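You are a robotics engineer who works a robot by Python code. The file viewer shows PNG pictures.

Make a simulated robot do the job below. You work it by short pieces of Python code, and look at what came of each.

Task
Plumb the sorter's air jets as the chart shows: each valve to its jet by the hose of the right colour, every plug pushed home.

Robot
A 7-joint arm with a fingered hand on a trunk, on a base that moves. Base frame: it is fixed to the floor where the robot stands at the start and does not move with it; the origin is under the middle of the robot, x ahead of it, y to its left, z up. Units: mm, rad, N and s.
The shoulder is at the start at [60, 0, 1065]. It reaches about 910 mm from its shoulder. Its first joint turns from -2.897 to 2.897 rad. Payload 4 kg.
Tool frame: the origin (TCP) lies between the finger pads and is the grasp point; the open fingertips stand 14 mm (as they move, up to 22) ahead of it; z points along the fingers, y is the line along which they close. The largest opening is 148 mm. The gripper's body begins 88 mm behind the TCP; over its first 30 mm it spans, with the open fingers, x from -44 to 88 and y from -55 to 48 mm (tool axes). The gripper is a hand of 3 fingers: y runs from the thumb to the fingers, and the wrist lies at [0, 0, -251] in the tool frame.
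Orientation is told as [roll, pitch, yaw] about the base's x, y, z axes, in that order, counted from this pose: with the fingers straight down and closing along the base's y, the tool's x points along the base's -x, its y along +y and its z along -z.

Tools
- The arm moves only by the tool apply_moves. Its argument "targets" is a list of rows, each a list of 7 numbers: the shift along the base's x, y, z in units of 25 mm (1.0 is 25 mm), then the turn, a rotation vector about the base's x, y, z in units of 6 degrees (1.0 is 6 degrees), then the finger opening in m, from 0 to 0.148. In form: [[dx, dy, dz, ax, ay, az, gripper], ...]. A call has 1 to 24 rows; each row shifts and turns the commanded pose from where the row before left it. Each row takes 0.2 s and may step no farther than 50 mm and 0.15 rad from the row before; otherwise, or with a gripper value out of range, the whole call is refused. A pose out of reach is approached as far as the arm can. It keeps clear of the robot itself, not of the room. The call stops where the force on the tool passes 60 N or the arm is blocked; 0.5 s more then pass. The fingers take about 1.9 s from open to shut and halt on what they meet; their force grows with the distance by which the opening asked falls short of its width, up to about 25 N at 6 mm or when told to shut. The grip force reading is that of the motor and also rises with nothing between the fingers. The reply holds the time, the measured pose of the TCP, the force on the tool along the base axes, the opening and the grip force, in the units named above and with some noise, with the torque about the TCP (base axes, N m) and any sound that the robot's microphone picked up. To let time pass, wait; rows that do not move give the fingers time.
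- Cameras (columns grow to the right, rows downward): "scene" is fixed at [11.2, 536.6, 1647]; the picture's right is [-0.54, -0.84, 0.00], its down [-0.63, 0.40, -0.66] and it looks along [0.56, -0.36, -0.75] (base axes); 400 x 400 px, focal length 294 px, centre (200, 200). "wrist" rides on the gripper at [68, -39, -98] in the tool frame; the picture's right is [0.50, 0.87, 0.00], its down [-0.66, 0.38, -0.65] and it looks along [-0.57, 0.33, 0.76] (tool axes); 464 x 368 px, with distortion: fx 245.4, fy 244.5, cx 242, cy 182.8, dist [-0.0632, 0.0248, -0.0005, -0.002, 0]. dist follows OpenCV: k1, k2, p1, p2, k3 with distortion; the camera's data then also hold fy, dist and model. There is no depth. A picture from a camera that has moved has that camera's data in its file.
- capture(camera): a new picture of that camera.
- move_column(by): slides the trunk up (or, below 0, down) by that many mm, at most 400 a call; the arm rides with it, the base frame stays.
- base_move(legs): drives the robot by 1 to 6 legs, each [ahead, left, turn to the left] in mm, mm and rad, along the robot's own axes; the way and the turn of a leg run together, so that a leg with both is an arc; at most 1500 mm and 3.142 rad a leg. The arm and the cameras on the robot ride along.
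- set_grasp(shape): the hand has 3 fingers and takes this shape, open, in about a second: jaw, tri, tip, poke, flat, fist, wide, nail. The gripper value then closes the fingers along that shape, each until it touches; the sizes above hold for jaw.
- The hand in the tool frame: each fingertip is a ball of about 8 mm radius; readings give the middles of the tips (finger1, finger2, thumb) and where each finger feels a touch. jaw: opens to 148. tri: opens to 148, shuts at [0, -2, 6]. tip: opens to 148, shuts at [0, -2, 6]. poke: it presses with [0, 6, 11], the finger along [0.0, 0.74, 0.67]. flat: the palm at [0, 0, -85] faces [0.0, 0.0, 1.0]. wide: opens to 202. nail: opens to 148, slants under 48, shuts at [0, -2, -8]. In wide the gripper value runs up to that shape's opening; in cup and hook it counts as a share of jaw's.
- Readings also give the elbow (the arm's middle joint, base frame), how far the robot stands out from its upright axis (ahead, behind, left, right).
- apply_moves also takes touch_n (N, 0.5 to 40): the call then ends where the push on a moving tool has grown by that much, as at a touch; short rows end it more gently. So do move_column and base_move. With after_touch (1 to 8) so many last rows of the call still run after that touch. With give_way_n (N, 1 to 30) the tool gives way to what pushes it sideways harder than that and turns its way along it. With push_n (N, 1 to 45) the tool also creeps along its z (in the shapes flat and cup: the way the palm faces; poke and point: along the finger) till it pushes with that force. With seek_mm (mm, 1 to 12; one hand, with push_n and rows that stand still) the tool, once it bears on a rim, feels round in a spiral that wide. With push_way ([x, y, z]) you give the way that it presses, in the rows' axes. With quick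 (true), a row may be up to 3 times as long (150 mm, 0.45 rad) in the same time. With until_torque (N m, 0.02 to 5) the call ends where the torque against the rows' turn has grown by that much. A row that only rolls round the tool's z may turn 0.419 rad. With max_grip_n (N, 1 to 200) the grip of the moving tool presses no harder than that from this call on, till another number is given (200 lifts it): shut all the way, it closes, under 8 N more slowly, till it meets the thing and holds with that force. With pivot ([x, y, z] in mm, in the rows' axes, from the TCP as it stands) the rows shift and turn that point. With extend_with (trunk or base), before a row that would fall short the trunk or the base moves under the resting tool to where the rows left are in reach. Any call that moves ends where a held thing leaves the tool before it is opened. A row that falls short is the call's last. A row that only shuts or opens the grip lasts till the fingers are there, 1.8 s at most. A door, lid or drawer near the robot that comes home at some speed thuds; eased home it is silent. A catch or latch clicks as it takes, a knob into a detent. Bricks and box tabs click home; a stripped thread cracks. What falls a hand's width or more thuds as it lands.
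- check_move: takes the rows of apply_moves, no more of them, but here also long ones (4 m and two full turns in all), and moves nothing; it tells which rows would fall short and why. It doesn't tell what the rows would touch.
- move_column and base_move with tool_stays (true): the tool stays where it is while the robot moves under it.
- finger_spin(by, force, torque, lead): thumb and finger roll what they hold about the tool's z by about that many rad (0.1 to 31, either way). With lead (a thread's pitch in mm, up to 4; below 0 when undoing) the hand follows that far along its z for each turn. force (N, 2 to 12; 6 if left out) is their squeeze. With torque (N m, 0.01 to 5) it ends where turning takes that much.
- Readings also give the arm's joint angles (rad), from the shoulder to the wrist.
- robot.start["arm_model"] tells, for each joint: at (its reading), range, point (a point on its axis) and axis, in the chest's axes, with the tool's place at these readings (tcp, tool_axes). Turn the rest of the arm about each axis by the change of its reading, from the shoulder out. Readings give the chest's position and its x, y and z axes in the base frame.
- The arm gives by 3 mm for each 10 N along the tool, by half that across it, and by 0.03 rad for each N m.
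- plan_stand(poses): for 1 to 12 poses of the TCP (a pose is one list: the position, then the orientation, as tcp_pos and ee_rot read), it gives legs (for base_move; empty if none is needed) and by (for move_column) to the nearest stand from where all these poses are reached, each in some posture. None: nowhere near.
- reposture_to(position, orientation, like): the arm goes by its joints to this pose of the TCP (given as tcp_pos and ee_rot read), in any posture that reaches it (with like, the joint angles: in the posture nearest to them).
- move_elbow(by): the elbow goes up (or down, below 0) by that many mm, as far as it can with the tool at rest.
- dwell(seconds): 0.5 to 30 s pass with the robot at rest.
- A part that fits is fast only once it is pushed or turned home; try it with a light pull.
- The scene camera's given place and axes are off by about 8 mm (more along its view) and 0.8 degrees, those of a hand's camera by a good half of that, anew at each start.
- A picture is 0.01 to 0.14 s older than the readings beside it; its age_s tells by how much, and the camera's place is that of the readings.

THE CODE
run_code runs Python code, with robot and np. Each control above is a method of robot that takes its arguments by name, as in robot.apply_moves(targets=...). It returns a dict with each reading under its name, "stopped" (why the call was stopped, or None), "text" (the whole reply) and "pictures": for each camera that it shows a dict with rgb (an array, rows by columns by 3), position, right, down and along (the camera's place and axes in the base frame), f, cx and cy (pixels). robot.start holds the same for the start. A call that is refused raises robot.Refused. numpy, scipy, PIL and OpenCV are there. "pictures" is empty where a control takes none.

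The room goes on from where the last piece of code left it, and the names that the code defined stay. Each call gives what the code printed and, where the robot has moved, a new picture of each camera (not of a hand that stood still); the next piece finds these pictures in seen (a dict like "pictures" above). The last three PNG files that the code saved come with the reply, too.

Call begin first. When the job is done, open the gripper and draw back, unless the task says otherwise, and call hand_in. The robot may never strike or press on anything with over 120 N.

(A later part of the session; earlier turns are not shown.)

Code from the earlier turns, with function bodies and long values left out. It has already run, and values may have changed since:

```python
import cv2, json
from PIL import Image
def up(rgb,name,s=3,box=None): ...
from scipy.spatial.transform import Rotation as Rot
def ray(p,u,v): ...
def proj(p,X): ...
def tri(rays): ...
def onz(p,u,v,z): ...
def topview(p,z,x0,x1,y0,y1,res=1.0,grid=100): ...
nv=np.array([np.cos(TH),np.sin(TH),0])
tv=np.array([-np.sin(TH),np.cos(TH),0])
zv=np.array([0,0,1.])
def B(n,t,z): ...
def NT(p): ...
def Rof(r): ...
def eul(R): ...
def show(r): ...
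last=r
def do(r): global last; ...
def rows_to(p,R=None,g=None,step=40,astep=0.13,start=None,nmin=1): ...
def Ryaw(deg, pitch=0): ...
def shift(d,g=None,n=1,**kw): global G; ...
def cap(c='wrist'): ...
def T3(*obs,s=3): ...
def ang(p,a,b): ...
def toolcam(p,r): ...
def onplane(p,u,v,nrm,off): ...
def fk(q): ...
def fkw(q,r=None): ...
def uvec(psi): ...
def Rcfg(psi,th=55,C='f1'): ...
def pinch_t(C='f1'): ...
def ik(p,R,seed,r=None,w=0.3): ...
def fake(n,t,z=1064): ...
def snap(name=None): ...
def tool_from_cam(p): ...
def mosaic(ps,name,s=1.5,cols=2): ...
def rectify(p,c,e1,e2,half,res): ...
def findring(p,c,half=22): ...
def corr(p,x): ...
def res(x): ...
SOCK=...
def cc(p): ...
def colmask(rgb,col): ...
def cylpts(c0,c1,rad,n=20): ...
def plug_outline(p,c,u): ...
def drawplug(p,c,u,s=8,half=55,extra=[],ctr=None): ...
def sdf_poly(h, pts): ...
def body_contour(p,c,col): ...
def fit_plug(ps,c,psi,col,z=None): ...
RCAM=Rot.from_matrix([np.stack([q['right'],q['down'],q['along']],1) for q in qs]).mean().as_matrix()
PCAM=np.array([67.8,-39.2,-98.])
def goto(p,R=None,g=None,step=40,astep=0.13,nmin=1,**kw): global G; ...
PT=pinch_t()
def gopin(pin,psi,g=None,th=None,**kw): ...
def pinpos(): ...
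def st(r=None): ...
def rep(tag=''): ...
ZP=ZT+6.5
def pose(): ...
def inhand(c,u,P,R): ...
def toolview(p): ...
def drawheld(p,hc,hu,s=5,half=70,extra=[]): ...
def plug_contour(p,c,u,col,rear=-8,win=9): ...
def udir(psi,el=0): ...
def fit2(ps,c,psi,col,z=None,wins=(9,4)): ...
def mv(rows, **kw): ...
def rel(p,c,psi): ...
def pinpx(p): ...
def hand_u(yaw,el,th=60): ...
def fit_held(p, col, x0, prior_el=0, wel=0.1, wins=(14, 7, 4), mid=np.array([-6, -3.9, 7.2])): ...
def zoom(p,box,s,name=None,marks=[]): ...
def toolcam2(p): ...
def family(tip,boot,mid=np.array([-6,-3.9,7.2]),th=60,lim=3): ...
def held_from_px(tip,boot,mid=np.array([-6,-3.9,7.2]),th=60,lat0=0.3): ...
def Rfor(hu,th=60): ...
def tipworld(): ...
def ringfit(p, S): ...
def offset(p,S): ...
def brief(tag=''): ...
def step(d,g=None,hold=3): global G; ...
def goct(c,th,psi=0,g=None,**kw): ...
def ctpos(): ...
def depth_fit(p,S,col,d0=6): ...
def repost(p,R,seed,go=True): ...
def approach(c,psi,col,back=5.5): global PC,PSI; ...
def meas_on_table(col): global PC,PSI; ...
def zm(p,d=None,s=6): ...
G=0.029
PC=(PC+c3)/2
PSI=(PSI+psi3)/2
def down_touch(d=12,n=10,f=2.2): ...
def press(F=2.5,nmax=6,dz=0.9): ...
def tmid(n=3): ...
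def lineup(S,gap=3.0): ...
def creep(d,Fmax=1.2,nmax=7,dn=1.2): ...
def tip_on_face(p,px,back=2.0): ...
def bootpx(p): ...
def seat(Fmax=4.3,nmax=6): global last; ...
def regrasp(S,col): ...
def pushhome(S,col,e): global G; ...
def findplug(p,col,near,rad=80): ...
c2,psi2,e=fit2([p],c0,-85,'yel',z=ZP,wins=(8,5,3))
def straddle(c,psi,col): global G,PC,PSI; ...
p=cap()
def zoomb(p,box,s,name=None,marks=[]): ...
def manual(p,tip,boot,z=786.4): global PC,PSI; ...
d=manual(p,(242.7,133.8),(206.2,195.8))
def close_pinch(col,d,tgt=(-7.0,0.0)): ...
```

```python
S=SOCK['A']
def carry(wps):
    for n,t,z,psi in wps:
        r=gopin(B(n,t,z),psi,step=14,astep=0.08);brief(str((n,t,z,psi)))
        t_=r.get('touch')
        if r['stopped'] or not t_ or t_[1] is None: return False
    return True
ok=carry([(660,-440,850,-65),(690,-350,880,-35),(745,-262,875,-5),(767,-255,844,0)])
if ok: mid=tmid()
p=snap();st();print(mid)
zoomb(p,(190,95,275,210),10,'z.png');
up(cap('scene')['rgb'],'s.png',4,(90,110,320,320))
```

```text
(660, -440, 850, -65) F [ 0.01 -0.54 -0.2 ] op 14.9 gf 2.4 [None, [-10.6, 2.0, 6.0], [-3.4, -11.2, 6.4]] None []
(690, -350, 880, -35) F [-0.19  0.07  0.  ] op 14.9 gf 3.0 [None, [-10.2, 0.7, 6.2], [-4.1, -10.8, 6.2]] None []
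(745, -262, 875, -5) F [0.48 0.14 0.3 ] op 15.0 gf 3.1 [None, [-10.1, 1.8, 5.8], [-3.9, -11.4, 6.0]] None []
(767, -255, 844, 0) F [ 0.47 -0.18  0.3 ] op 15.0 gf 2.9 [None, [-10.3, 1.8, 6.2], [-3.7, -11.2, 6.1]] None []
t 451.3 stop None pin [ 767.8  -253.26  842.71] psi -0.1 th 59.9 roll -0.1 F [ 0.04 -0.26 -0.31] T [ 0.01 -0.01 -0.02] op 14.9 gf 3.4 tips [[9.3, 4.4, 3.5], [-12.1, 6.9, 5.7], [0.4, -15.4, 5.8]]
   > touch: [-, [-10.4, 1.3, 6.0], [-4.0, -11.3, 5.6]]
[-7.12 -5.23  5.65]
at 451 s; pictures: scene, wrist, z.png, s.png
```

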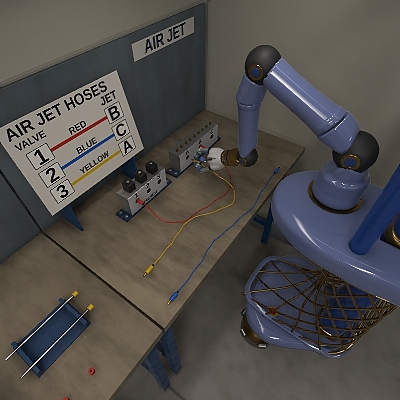

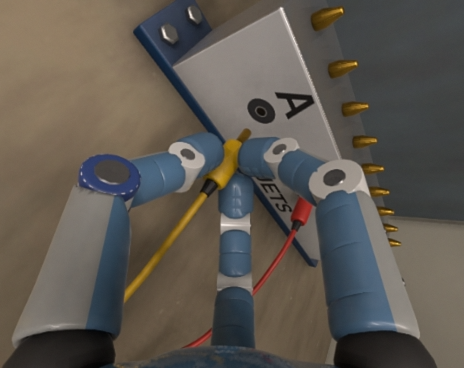

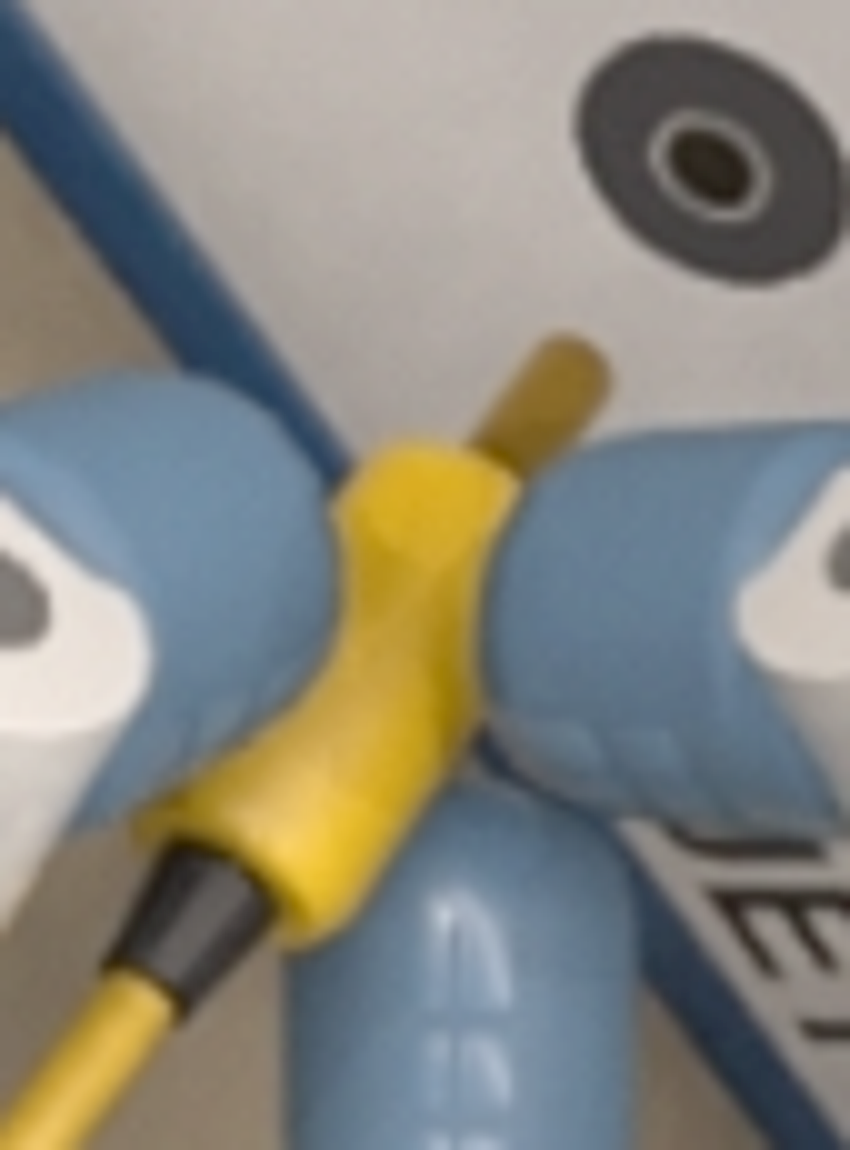

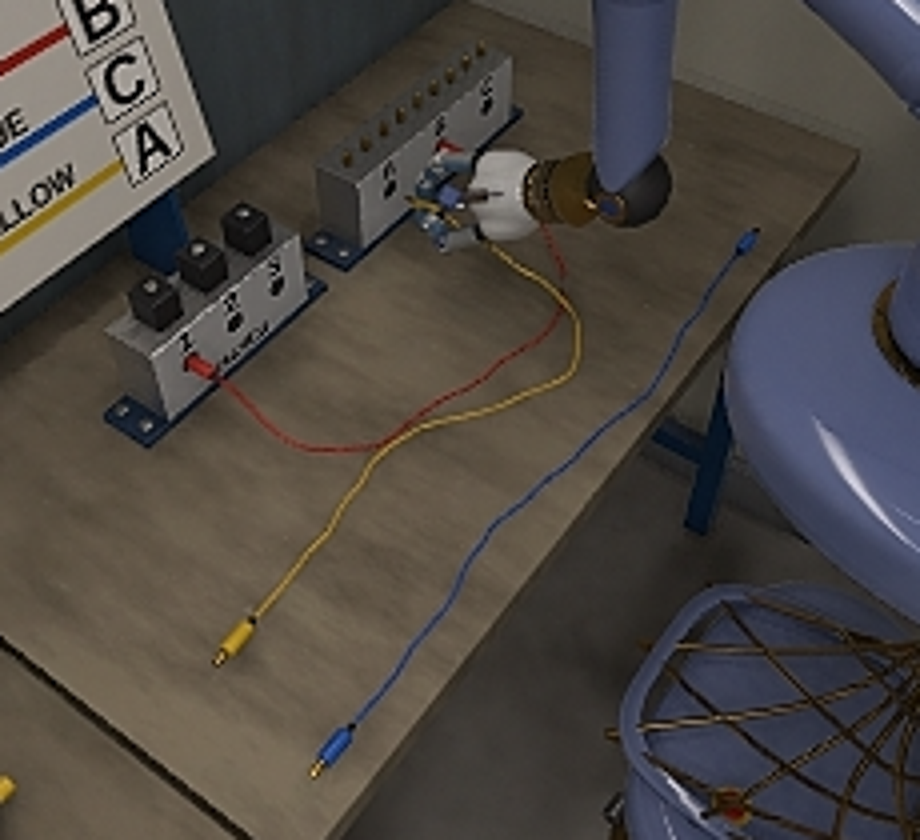

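```python
SOCK['A']=B(823.1,-253.8,842.2);S=SOCK['A']
ht,hu=held_from_px((246.7,132.7),(204.2,194.4),mid=mid,lat0=0.2)
def zm(p,d=None,s=6):
    a,R=tool_from_cam(p);X=[a+R@ht,a+R@(ht-47.7*hu)]
    if d is not None: X.append(a+R@(ht+(d[0]+2.3)*hu))
    return zoomb(p,(195,95,280,205),s,None,marks=list(proj(cc(p),np.array(X))))
p,d=lineup(S)
```

```text
held: yaw 1.0 el 3.6 from rear 8.5 lat 0.1 up -0.8
 F [ 0.09  0.26 -0.13] op 15.0 gf 3.1 [None, [-10.3, 2.2, 5.9], [-3.5, -10.8, 5.9]] None []
ring (array([ 823.1 , -254.17,  840.58]), 82) tip->hole (gap,t,z) [5.34 2.66 0.42]
ring (array([ 823.1 , -253.67,  841.99]), 62) tip->hole (gap,t,z) [ 3.37 -1.31 -0.24]
[234.78 148.24 408.  ]
at 454 s; pictures: scene, wrist, z.png
```

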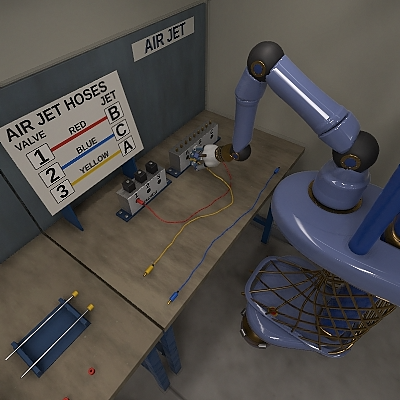

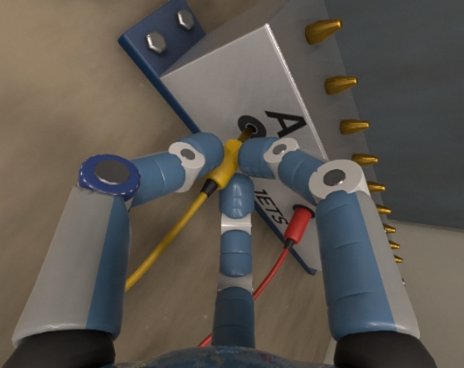

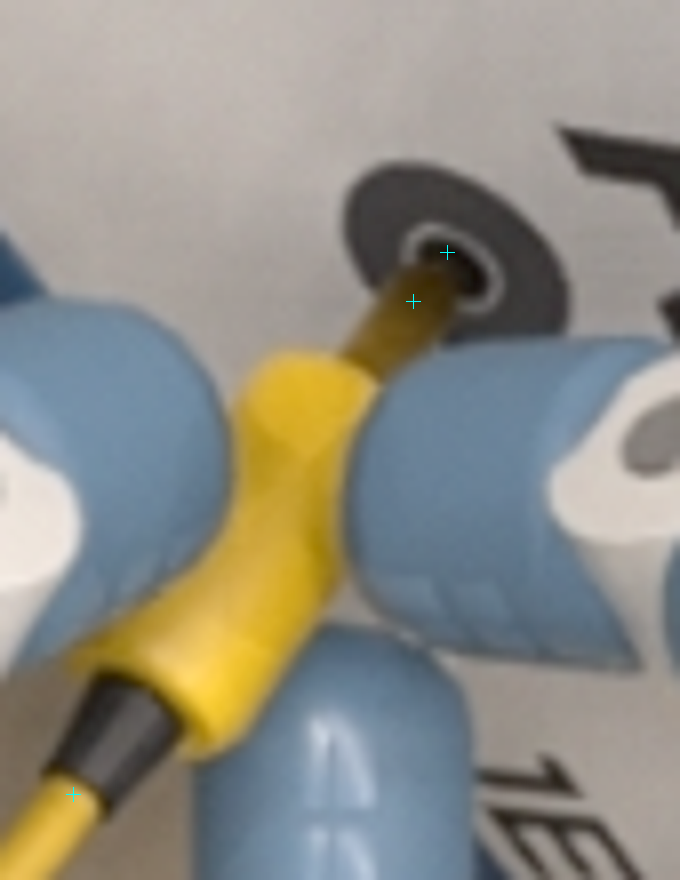

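```python
def refine(p):
    a,R=tool_from_cam(p);r=last;pf,Rf,_=fkw(r['joint angles'])
    Rm=Rot.from_matrix([R,Rof(r),Rf]).mean().as_matrix();P=0.4*a+0.35*np.array(r['tcp_pos'])+0.25*(pf+np.array([0.3,0.3,-0.3]))
    q=dict(p);q['position']=P+Rm@PCAM;q['right'],q['down'],q['along']=(Rm@RCAM).T;return q
def offset(p,S):
    p=refine(p);a,R=tool_from_cam(p);rf=ringfit(p,S)
    Sx=S if rf is None else rf[0]
    d=NT(Sx)-NT(a+R@ht);d[0]-=2.3
    print('   ring',None if rf is None else (NT(rf[0]),rf[1]),'tip->hole (gap,t,z)',d);return d
d=offset(cap(),S)
r=step(B(d[0]-2.0,d[1],d[2]),hold=2);d=offset(cap(),S)
p,d=creep(d,Fmax=1.1,dn=1.0,nmax=8)
```

```text
ring (array([ 823.1 , -253.39,  841.53]), 63) tip->hole (gap,t,z) [ 3.83 -1.55 -0.67]
   ring (array([ 823.1 , -253.39,  839.86]), 67) tip->hole (gap,t,z) [ 2.82 -0.21 -0.66]
0 F [ 0.07 -0.51 -0.35] op 15.0 gf 3.4 [None, [-9.2, 1.7, 5.2], [-4.8, -10.8, 6.2]] None []
   ring (array([ 823.1 , -253.36,  840.39]), 61) tip->hole (gap,t,z) [ 2.45 -0.23 -0.05]
1 F [-0.02  0.32 -0.4 ] op 14.9 gf 3.5 [None, [-9.8, 0.7, 5.9], [-3.5, -11.0, 6.2]] None []
   ring (array([ 823.1 , -253.61,  841.5 ]), 59) tip->hole (gap,t,z) [ 1.13 -0.68 -0.35]
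2 F [ 0.1  -0.21 -0.01] op 15.0 gf 3.6 [None, [-9.9, 1.1, 6.1], [-4.1, -11.2, 5.9]] None []
   ring (array([ 823.1 , -253.89,  841.27]), 61) tip->hole (gap,t,z) [ 0.38  0.13 -0.44]
3 F [ 0.02 -0.22 -0.1 ] op 15.0 gf 3.0 [None, [-10.2, 1.7, 5.9], [-4.7, -10.6, 5.8]] None []
   ring (array([ 823.1 , -254.07,  841.32]), 59) tip->hole (gap,t,z) [-0.33 -0.17  0.02]
4 F [-0.79  0.55  0.29] op 15.0 gf 2.8 [None, [-10.2, 1.1, 5.7], [-4.1, -10.5, 6.2]] None []
   ring (array([ 823.1 , -253.87,  839.86]), 57) tip->hole (gap,t,z) [-1.1  -0.38 -1.33]
5 F [-1.98  0.28  0.17] op 15.3 gf 3.7 [None, [-9.7, -0.2, 6.1], [-4.4, -10.2, 6.8]] None []
   ring (array([ 823.1 , -253.78,  841.65]), 55) tip->hole (gap,t,z) [-2.72  0.17  0.57]
at 461 s; pictures: scene, wrist, m.png
```

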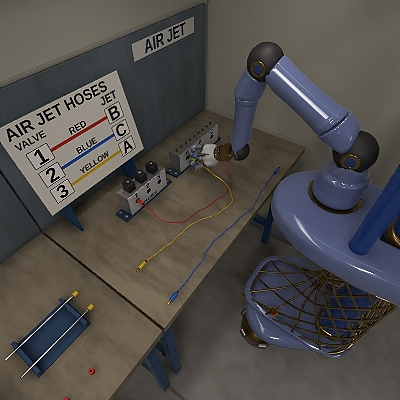

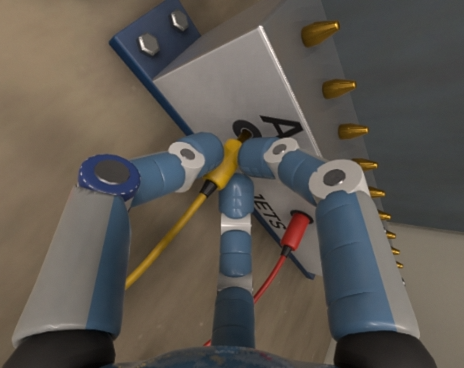

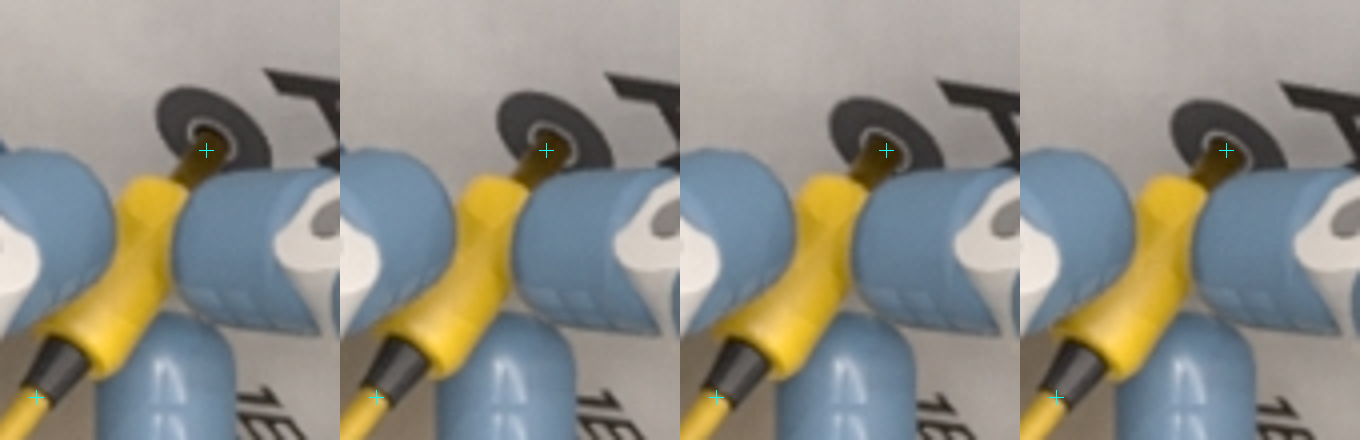

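```python
p,d=seat(Fmax=4.3,nmax=7)
```

```text
cap5 F [-1.71  0.2   0.08] op 15.3 gf 2.7 [None, [-10.1, 1.2, 5.9], [-4.5, -10.9, 5.9]] None []
None
0 F [-1.48  0.03  0.06] op 15.3 gf 3.2 [None, [-10.0, 1.4, 5.7], [-2.8, -10.6, 5.5]] None []
   ring (array([ 823.1 , -253.85,  841.59]), 54) tip->hole (gap,t,z) [-2.79  0.13  0.5 ]
None
1 F [-2.01  0.17 -0.21] op 15.8 gf 4.8 [None, [-9.7, 0.9, 4.7], [-4.8, -9.6, 5.7]] None []
   ring (array([ 823.1 , -253.88,  841.07]), 58) tip->hole (gap,t,z) [-3.68  0.29  0.62]
None
2 F [-2.94  0.05 -0.06] op 15.7 gf 4.9 [None, [-10.4, 1.1, 4.6], [-4.2, -9.9, 6.3]] None []
   ring (array([ 823.1 , -253.11,  841.44]), 56) tip->hole (gap,t,z) [-4.75  0.61  1.26]
None
3 F [-4.65  0.32  0.  ] op 15.8 gf 5.0 [None, [-9.3, 0.8, 4.8], [-3.3, -10.7, 5.6]] None []
   ring (array([ 823.1 , -253.43,  842.11]), 54) tip->hole (gap,t,z) [-5.71  0.86  2.44]
None
at 465 s; pictures: scene, wrist, m.png
```

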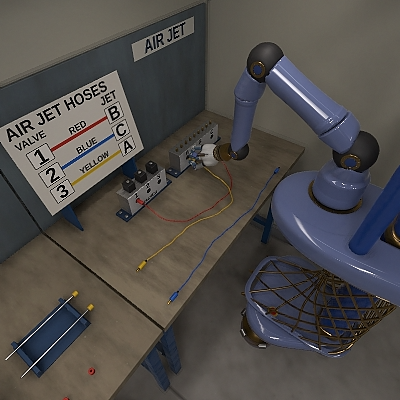

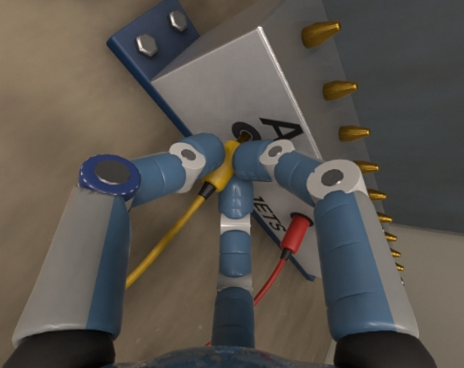

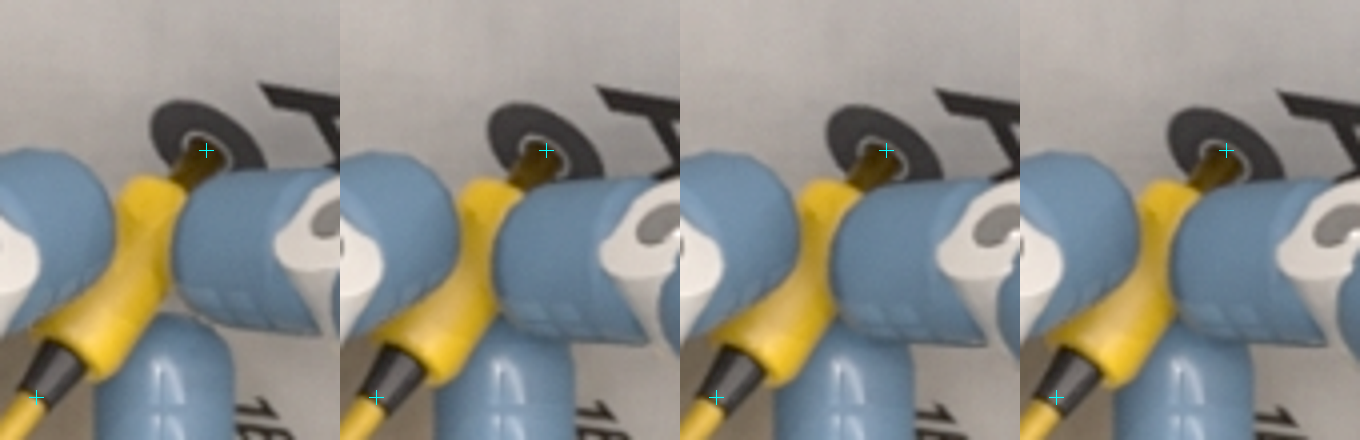

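```python
def axisview(p,S,depth=0,s=10,name='z.png',box=(190,105,275,210)):
    p=refine(p);rf=ringfit(p,S)[0]
    im=zoomb(p,box,s);c=rf-(28-depth)*nv
    for h in plug_outline(cc(p),c,nv): cv2.polylines(im,[np.round((h-box[:2])*s).astype(np.int32)],True,(0,255,0),1,cv2.LINE_AA)
    for X in (rf,c-22*nv):
        m=(proj(cc(p),X)[0]-box[:2])*s;cv2.drawMarker(im,(int(m[0]),int(m[1])),(0,255,255),cv2.MARKER_CROSS,14,1)
    if name: Image.fromarray(im).save(name)
    return im
axisview(p,S,2.0);
```

```text
at 465 s; pictures: z.png
```

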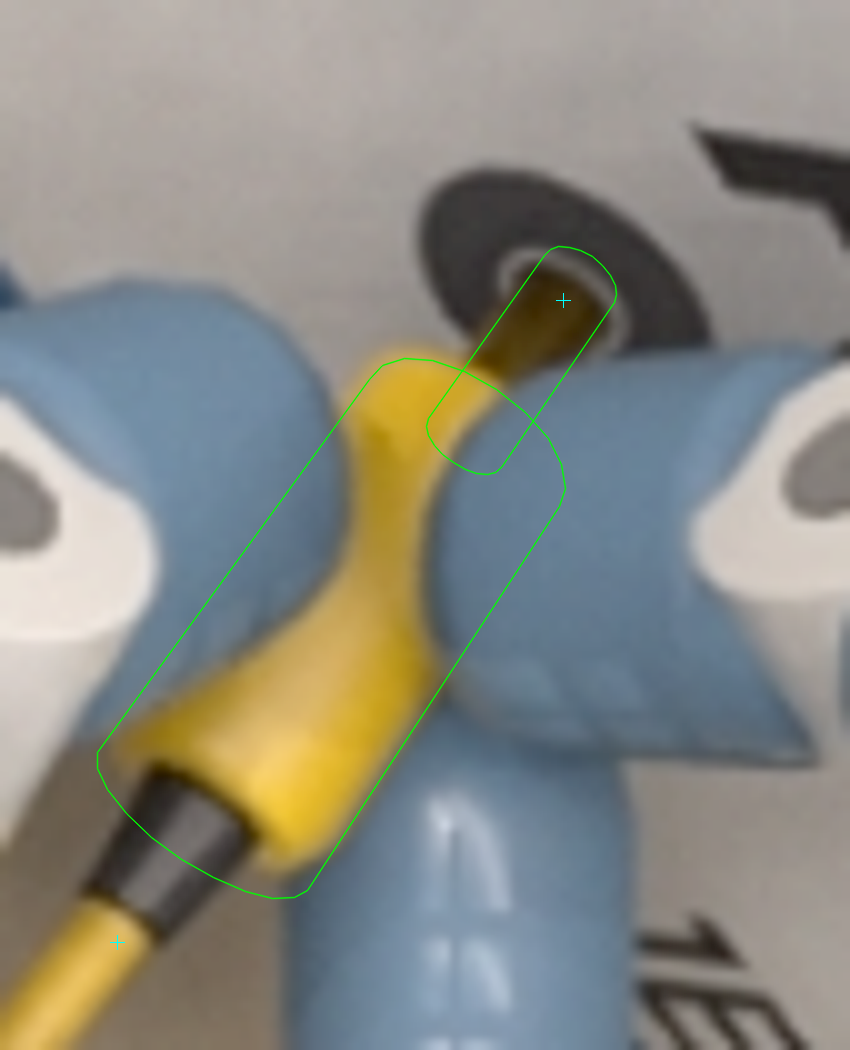

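```python
ims=[]
for dv in [(0.0,0.4,1.0),(0.8,0,0.2),(0.8,0,0)]:
    r=step(B(*dv),hold=3);brief();p=cap();d=offset(p,S);ims.append(axisview(p,S,4.0,s=6,name=None))
    if r['stopped'] or -NT(r['mean force'])[0]>6: break
mosaic(ims,'m.png',1,cols=3)
```

```text
F [-4.8  -0.25 -0.34] op 15.8 gf 4.9 [None, [-10.6, 1.1, 4.9], [-4.5, -9.7, 5.8]] None []
   ring (array([ 823.1 , -254.61,  841.04]), 52) tip->hole (gap,t,z) [-6.07  0.13  0.77]
 F [-3.3   0.02 -0.23] op 16.1 gf 4.5 [None, [-9.8, 1.7, 4.8], [-3.4, -10.0, 7.1]] None []
   ring (array([ 823.1 , -253.99,  841.77]), 48) tip->hole (gap,t,z) [-7.34 -0.24  0.73]
 F [-3.25  0.2  -0.04] op 16.1 gf 4.6 [None, [-9.7, 2.3, 4.7], [-2.1, -9.8, 6.4]] None []
   ring (array([ 823.1 , -253.94,  841.4 ]), 46) tip->hole (gap,t,z) [-7.74 -0.17  0.46]
at 468 s; pictures: scene, wrist, m.png
```

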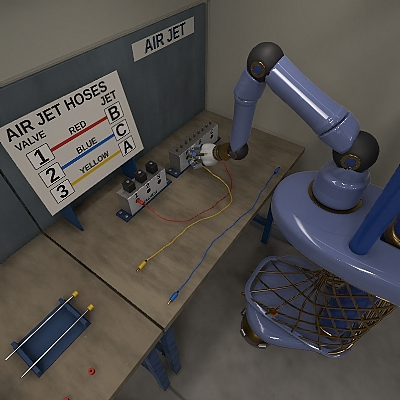

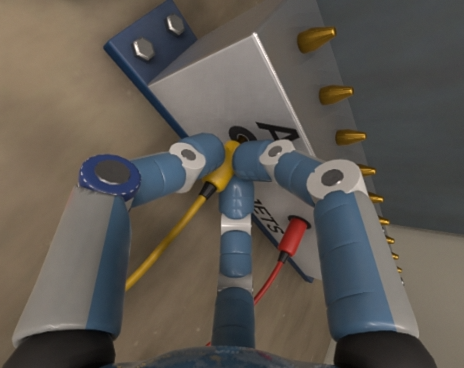

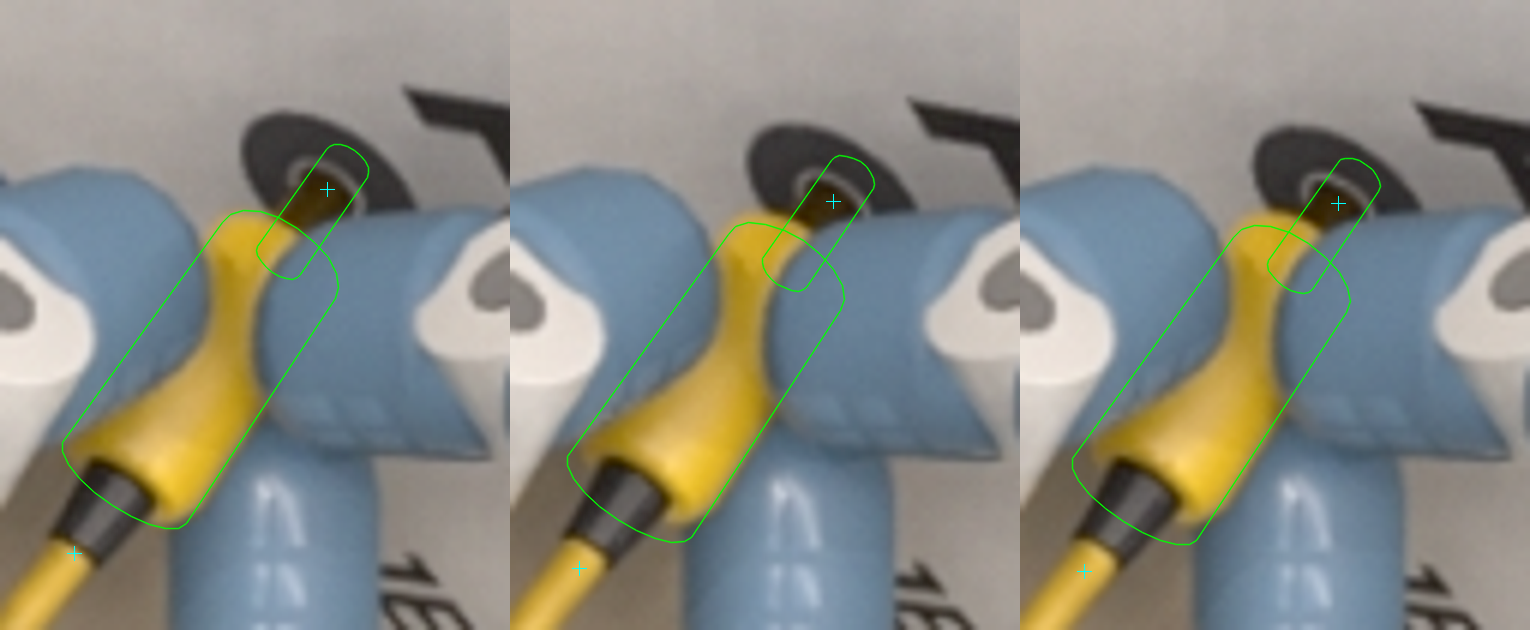

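```python
def regrasp(S,col):
    r=step(B(-0.8,0,0),hold=2);brief('unload')
    r=step(B(0,0,0),g=0.021,hold=4);brief('21')
    r=step(B(-2,0,0),g=0.031,hold=4);brief('31')
    p=snap();ims=[axisview(p,S,5.5,s=6,name=None)]
    m=colmask(p['rgb'],col);uv=proj(cc(p),S-22*nv)[0].astype(int);here=m[uv[1]-2:uv[1]+3,uv[0]-2:uv[0]+3].mean();print('plug there',here)
    if here<0.5: mosaic(ims,'m.png',1);return None
    rf=ringfit(refine(p),S);Sx=S if rf is None else (S+rf[0])/2
    tgt=Sx-(14-6+28-8)*nv
    r=goct(tgt-1.5*nv+3.5*zv,70,step=8,astep=0.06)
    r=goct(tgt,80,step=8,astep=0.06);p=snap();e=tgt-ctpos();print('err',NT(e),NT(last['mean force']) if 'mean force' in last else '')
    ims.append(axisview(p,S,5.5,s=6,name=None));mosaic(ims,'m.png',1)
    return e
e=regrasp(S,'yel')
```

```text
unload F [-3.4  -0.09 -0.19] op 16.1 gf 5.3 [None, [-9.3, 1.9, 4.6], [-3.2, -9.3, 6.2]] None []
21 F [-0.83  0.01  0.05] op 19.6 gf 0.0 None None []
31 F [-0.13 -0.09 -0.02] op 32.0 gf 0.0 None None []
plug there 0.9217374994797919
err [0.25 0.45 0.  ] [-0.15 -0.23 -0.53]
at 475 s; pictures: scene, wrist, m.png
```

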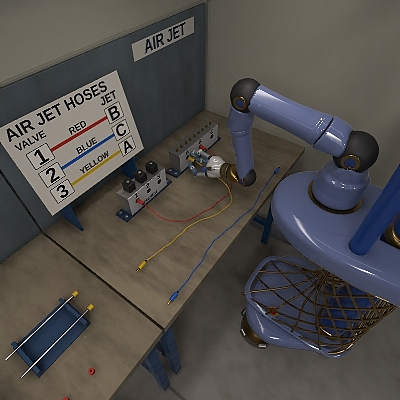

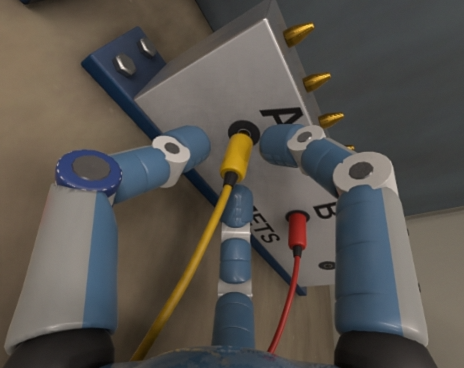

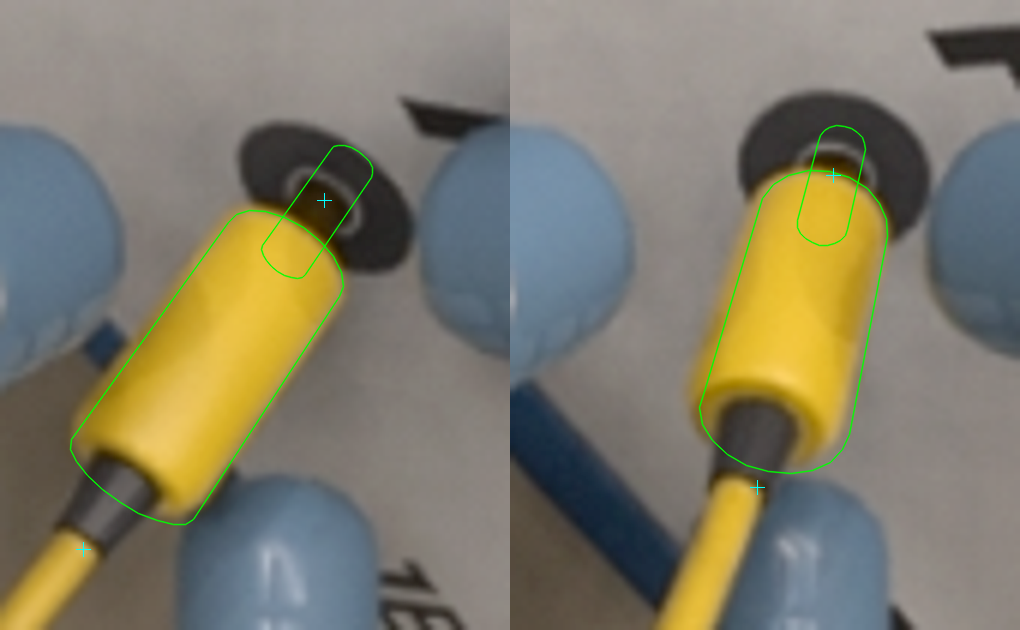

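```python
pushhome(S,'yel',e)
```

```text
18 F [ 0.06 -0.12  0.06] op 18.2 gf 3.9 [[5.9, 2.4, 4.5], [-5.7, 2.9, 4.2], [0.1, -9.1, 3.7]] None []
shut F [1.11 0.14 1.34] op 17.5 gf 24.7 [[6.0, 3.2, 3.3], [-5.3, 2.9, 2.9], [0.4, -9.0, 3.2]] None []
0 n=795.2 F [-1.33  0.04  0.44] op 17.6 gf 25.1 [[5.4, 3.0, 3.9], [-4.9, 2.8, 3.2], [-0.1, -8.2, 3.0]] None []
1 n=795.7 F [-3.03 -0.02  0.22] op 17.8 gf 25.1 [[6.0, 2.8, 4.8], [-5.0, 2.8, 3.6], [0.0, -8.3, 3.0]] None []
2 n=796.3 F [-5.56  0.33  0.87] op 17.9 gf 25.1 [[6.2, 2.0, 4.2], [-5.4, 3.3, 2.0], [0.2, -8.6, 3.3]] None []
3 n=796.9 F [-7.45 -0.07  0.52] op 17.9 gf 25.0 [[5.8, 3.0, 4.1], [-4.9, 3.3, 1.8], [0.2, -8.5, 2.9]] None []
4 n=797.2 F [-8.78  0.27  0.93] op 18.0 gf 24.8 [[6.4, 2.5, 3.2], [-5.0, 2.1, 3.5], [0.1, -7.5, 3.0]] None []
5 n=798.9 F [-12.34   0.11   0.95] op 18.0 gf 24.7 [[6.0, 3.1, 3.9], [-4.9, 2.6, 3.2], [0.2, -8.0, 3.4]] None []
6 n=801.4 F [-10.39   0.42   0.53] op 18.0 gf 25.0 [[6.3, 2.4, 3.9], [-5.0, 3.4, 2.7], [-0.1, -7.5, 3.7]] None ['heard: snap']
7 n=803.5 F [-10.11   0.06   0.7 ] op 18.0 gf 25.4 [[6.7, 3.8, 4.2], [-5.0, 3.3, 3.1], [-0.2, -7.9, 2.8]] None []
8 n=803.6 F [-12.11  -0.29   0.43] op 18.0 gf 24.5 [[6.4, 2.9, 4.3], [-5.4, 3.1, 3.1], [0.3, -7.7, 3.1]] None []
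9 n=804.0 F [-14.28  -0.88   0.8 ] op 18.1 gf 25.1 [[6.8, 3.4, 4.4], [-4.7, 2.9, 3.0], [-0.4, -7.7, 3.3]] None []
10 n=804.1 F [-16.18  -0.51   3.06] op 18.5 gf 25.2 [[5.8, 3.2, 4.3], [-5.1, 3.2, 3.7], [0.4, -9.0, 2.8]] None []
pull n=802.4 F [ 2.65 -1.4   2.87] op 17.5 gf 25.5 [[5.7, 3.3, 4.2], [-5.5, 2.8, 3.6], [-0.4, -8.2, 3.6]] None []
snap True [15.09 -2.84 -0.21]
[14.81 -0.5   2.34]
at 500 s; pictures: scene, wrist, m.png
```

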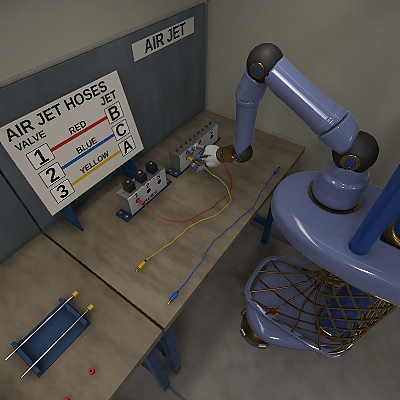

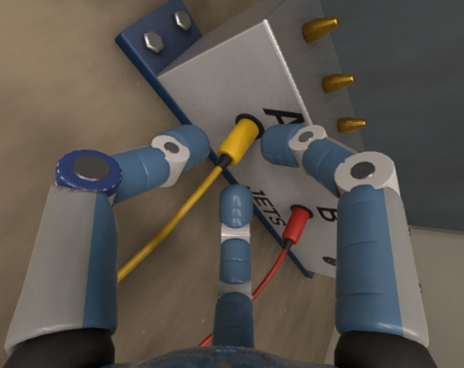

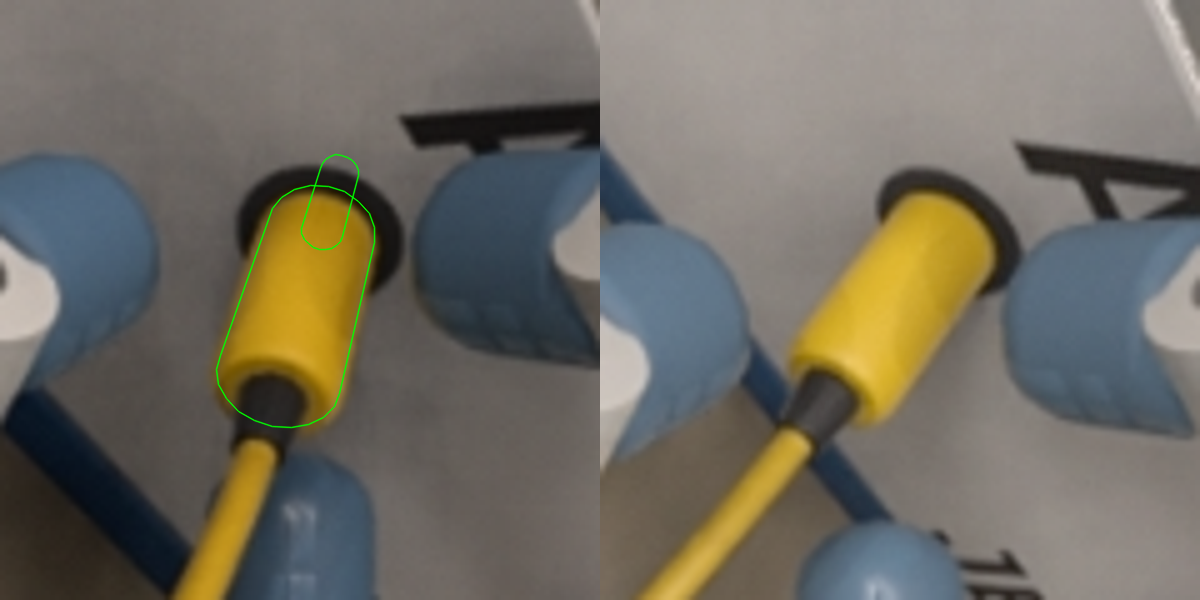

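```python
r=shift(B(-15,0,25),n=3);r=gopin(B(735,-254,940),0,g=0.07,step=25)
r=do(robot.base_move(legs=[[0,240,0]]));print(NT(list(r['robot x, y, heading'][:2])+[0]),r['stands out'],r['stopped'])
sc=cap('scene');c0=onz(sc,142,265.5,ZP);print(NT(c0))
r=gopin(B(630,165,890),75,step=25);r=step([0,0,0]);p=snap();st();print(last['joint angles'])
c0=findplug(p,'yel',c0)
c2,psi2,e=fit2([p],c0,75,'yel',z=ZP,wins=(8,5,3));print(NT(c2),psi2,e)
up(drawplug(p,c2,uvec(psi2),s=6,half=50),'m.png',1)
up(sc['rgb'],'s.png',4,(90,110,320,320))
```

```text
[183.5   -6.38   0.  ] [588.0, 353.0, 327.0, 294.0] None
[640.44 224.92 786.5 ]
t 508.1 stop None pin [629.5  163.26 887.28] psi 74.8 th 60.0 roll 0.2 F [0.23 0.15 0.21] T [-0.02  0.01  0.01] op 69.9 gf 0.0 tips [[37.4, 21.6, 6.3], [-37.2, 20.7, 6.1], [-0.5, -42.2, 6.2]]
[0.056, 0.813, -0.066, 2.25, -1.454, -1.084, 1.14]
[array([680.21, 437.89, 786.5 ]), array([756.54, 437.36, 786.5 ]), array([653.41, 217.39, 786.5 ])]
[653.92 215.46 786.5 ] 93.56664650352963 0.8419583199058056
at 508 s; pictures: scene, wrist, m.png, s.png
```

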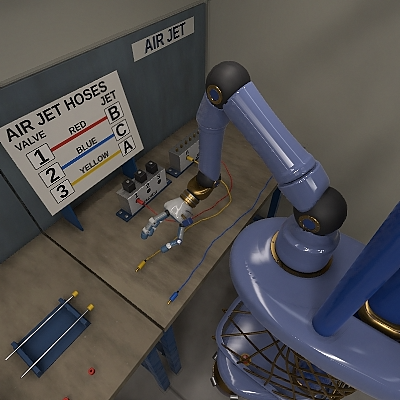

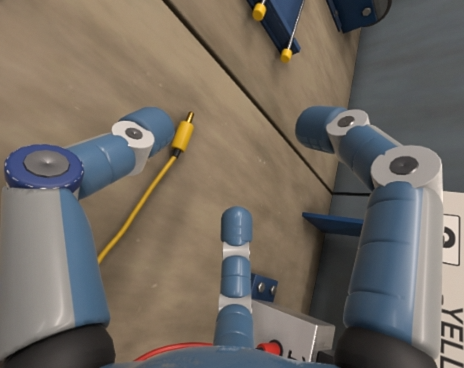

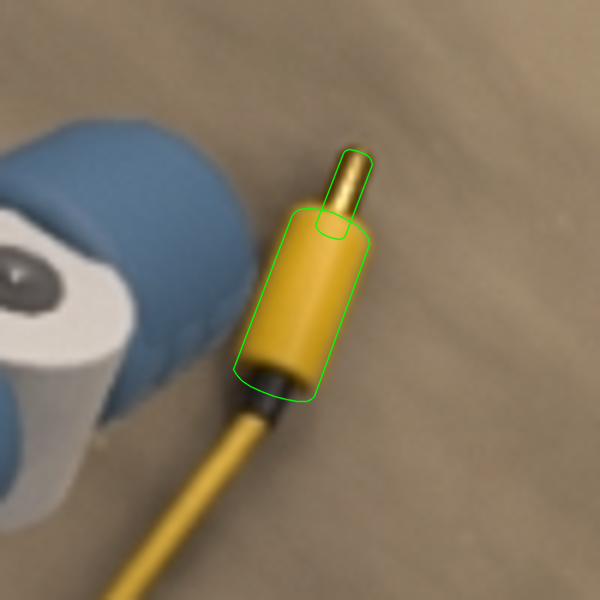

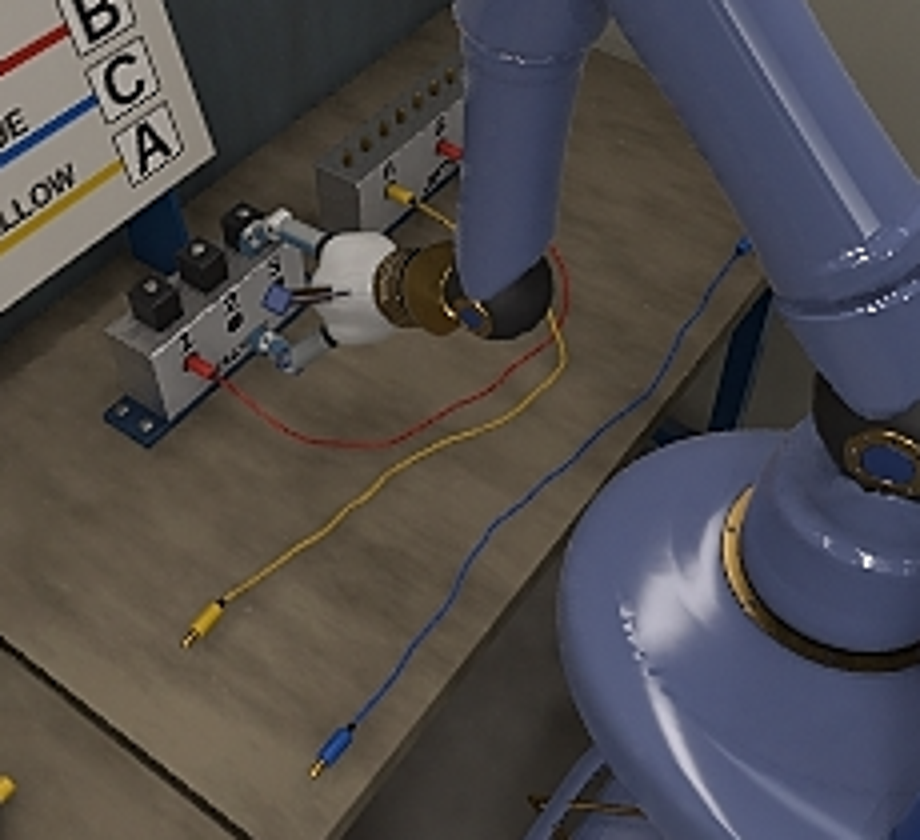

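```python
d=straddle(c2,psi2,'yel');p=cap();zoomb(p,(190,110,270,210),8,'z.png');
```

```text
fit [652.83 212.88 786.5 ] 92.56519404637378 1.3070297574037983
fit [652.77 213.18 786.5 ] 93.88449414257445 1.6448343503362821 rel [-7.24  0.04 12.96]
t 519.1 stop None pin [653.66 206.39 791.59] psi 92.4 th 60.2 roll 0.3 F [0.65 0.11 1.7 ] T [0.   0.04 0.04] op 28.4 gf 0.0 tips [[20.7, 12.2, 6.5], [-20.4, 12.2, 5.6], [0.1, -23.3, 6.4]]
   > touch: [-, -, [-5.3, -23.4, 14.8]]
table 780.5 fit [653.   214.39 787.01] 93.0 1.54 rel [-7.61 -0.09  5.46]
at 520 s; pictures: scene, wrist, m.png, z.png
```

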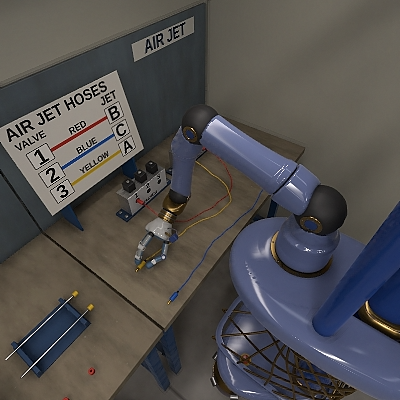

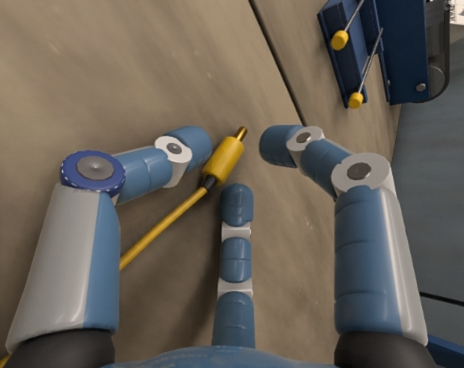

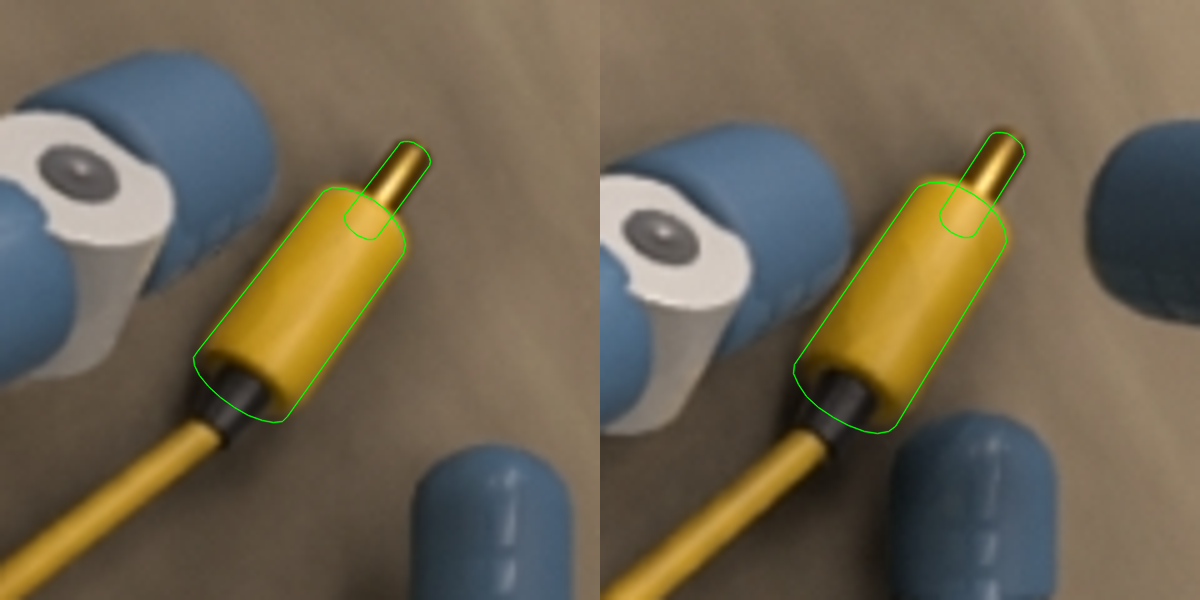

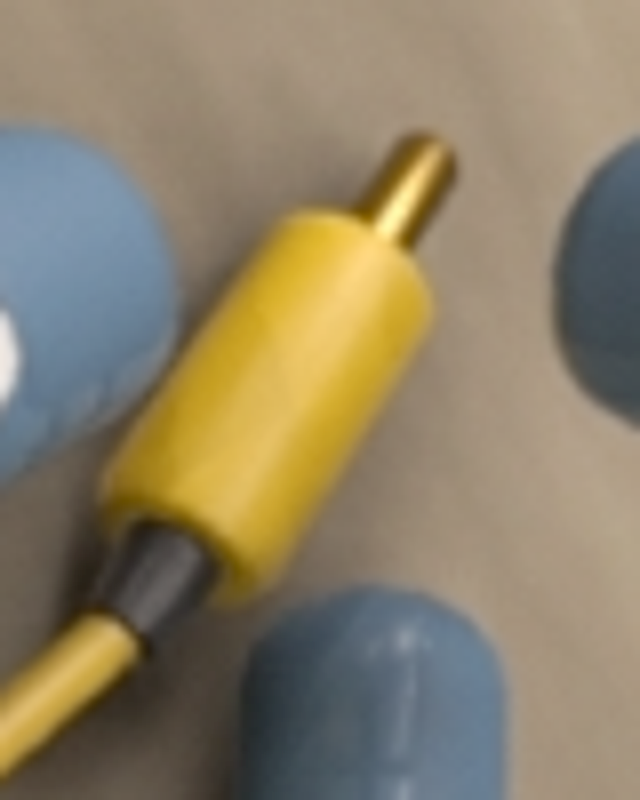

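```python
d=manual(refine(p),(242.9,130.6),(204.4,188.8),z=786.6)
close_pinch('yel',d)
```

```text
len 48.0 [652.19 215.18 786.6 ] 92.5 rel [-8.86 -0.81  4.94]
22 F [-0.1  -0.07 -0.21] op 21.1 gf 0.1 None None []
press z=789.2 F [-0.31  0.33  4.64] op 22.9 gf 0.0 [None, [-37.2, 14.4, -5.0], [-5.3, -19.9, 14.2]] None []
17 F [ 0.22 -0.15  2.03] op 18.0 gf 2.7 [None, [-9.6, 2.5, 6.4], [-4.4, -10.0, 4.6]] None []
press z=787.2 F [-0.28  0.2   3.62] op 17.8 gf 3.2 [None, [-9.7, 1.9, 6.4], [-3.7, -12.5, 8.5]] None []
12.5 F [ 0.08 -0.18  3.45] op 17.8 gf 2.6 [None, [-9.8, 1.9, 6.6], [-3.7, -12.5, 7.9]] None []
press z=787.3 F [0.   0.01 3.32] op 17.8 gf 3.0 [None, [-10.2, 2.2, 6.8], [-4.4, -12.9, 7.2]] None []
t 536.5 stop None pin [653.01 208.07 787.26] psi 92.5 th 59.9 roll -0.1 F [-0.09 -0.21  3.22] T [ 0.03 -0.07 -0.02] op 17.8 gf 2.5 tips [[10.3, 5.7, 4.0], [-13.2, 7.9, 4.9], [0.1, -15.6, 5.2]]
   > touch: [-, [-10.0, 1.9, 6.3], [-4.2, -11.9, 7.9]]
t 538.4 stop None pin [654.5  208.09 798.57] psi 92.6 th 59.9 roll -0.2 F [ 0.31  0.05 -0.23] T [-0.02  0.01  0.01] op 17.8 gf 2.6 tips [[10.3, 5.7, 4.0], [-12.9, 6.4, 4.8], [-0.4, -16.3, 5.3]]
   > touch: [-, [-10.7, 1.8, 5.7], [-4.1, -10.3, 4.9]]
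at 538 s; pictures: scene, wrist, m.png
```

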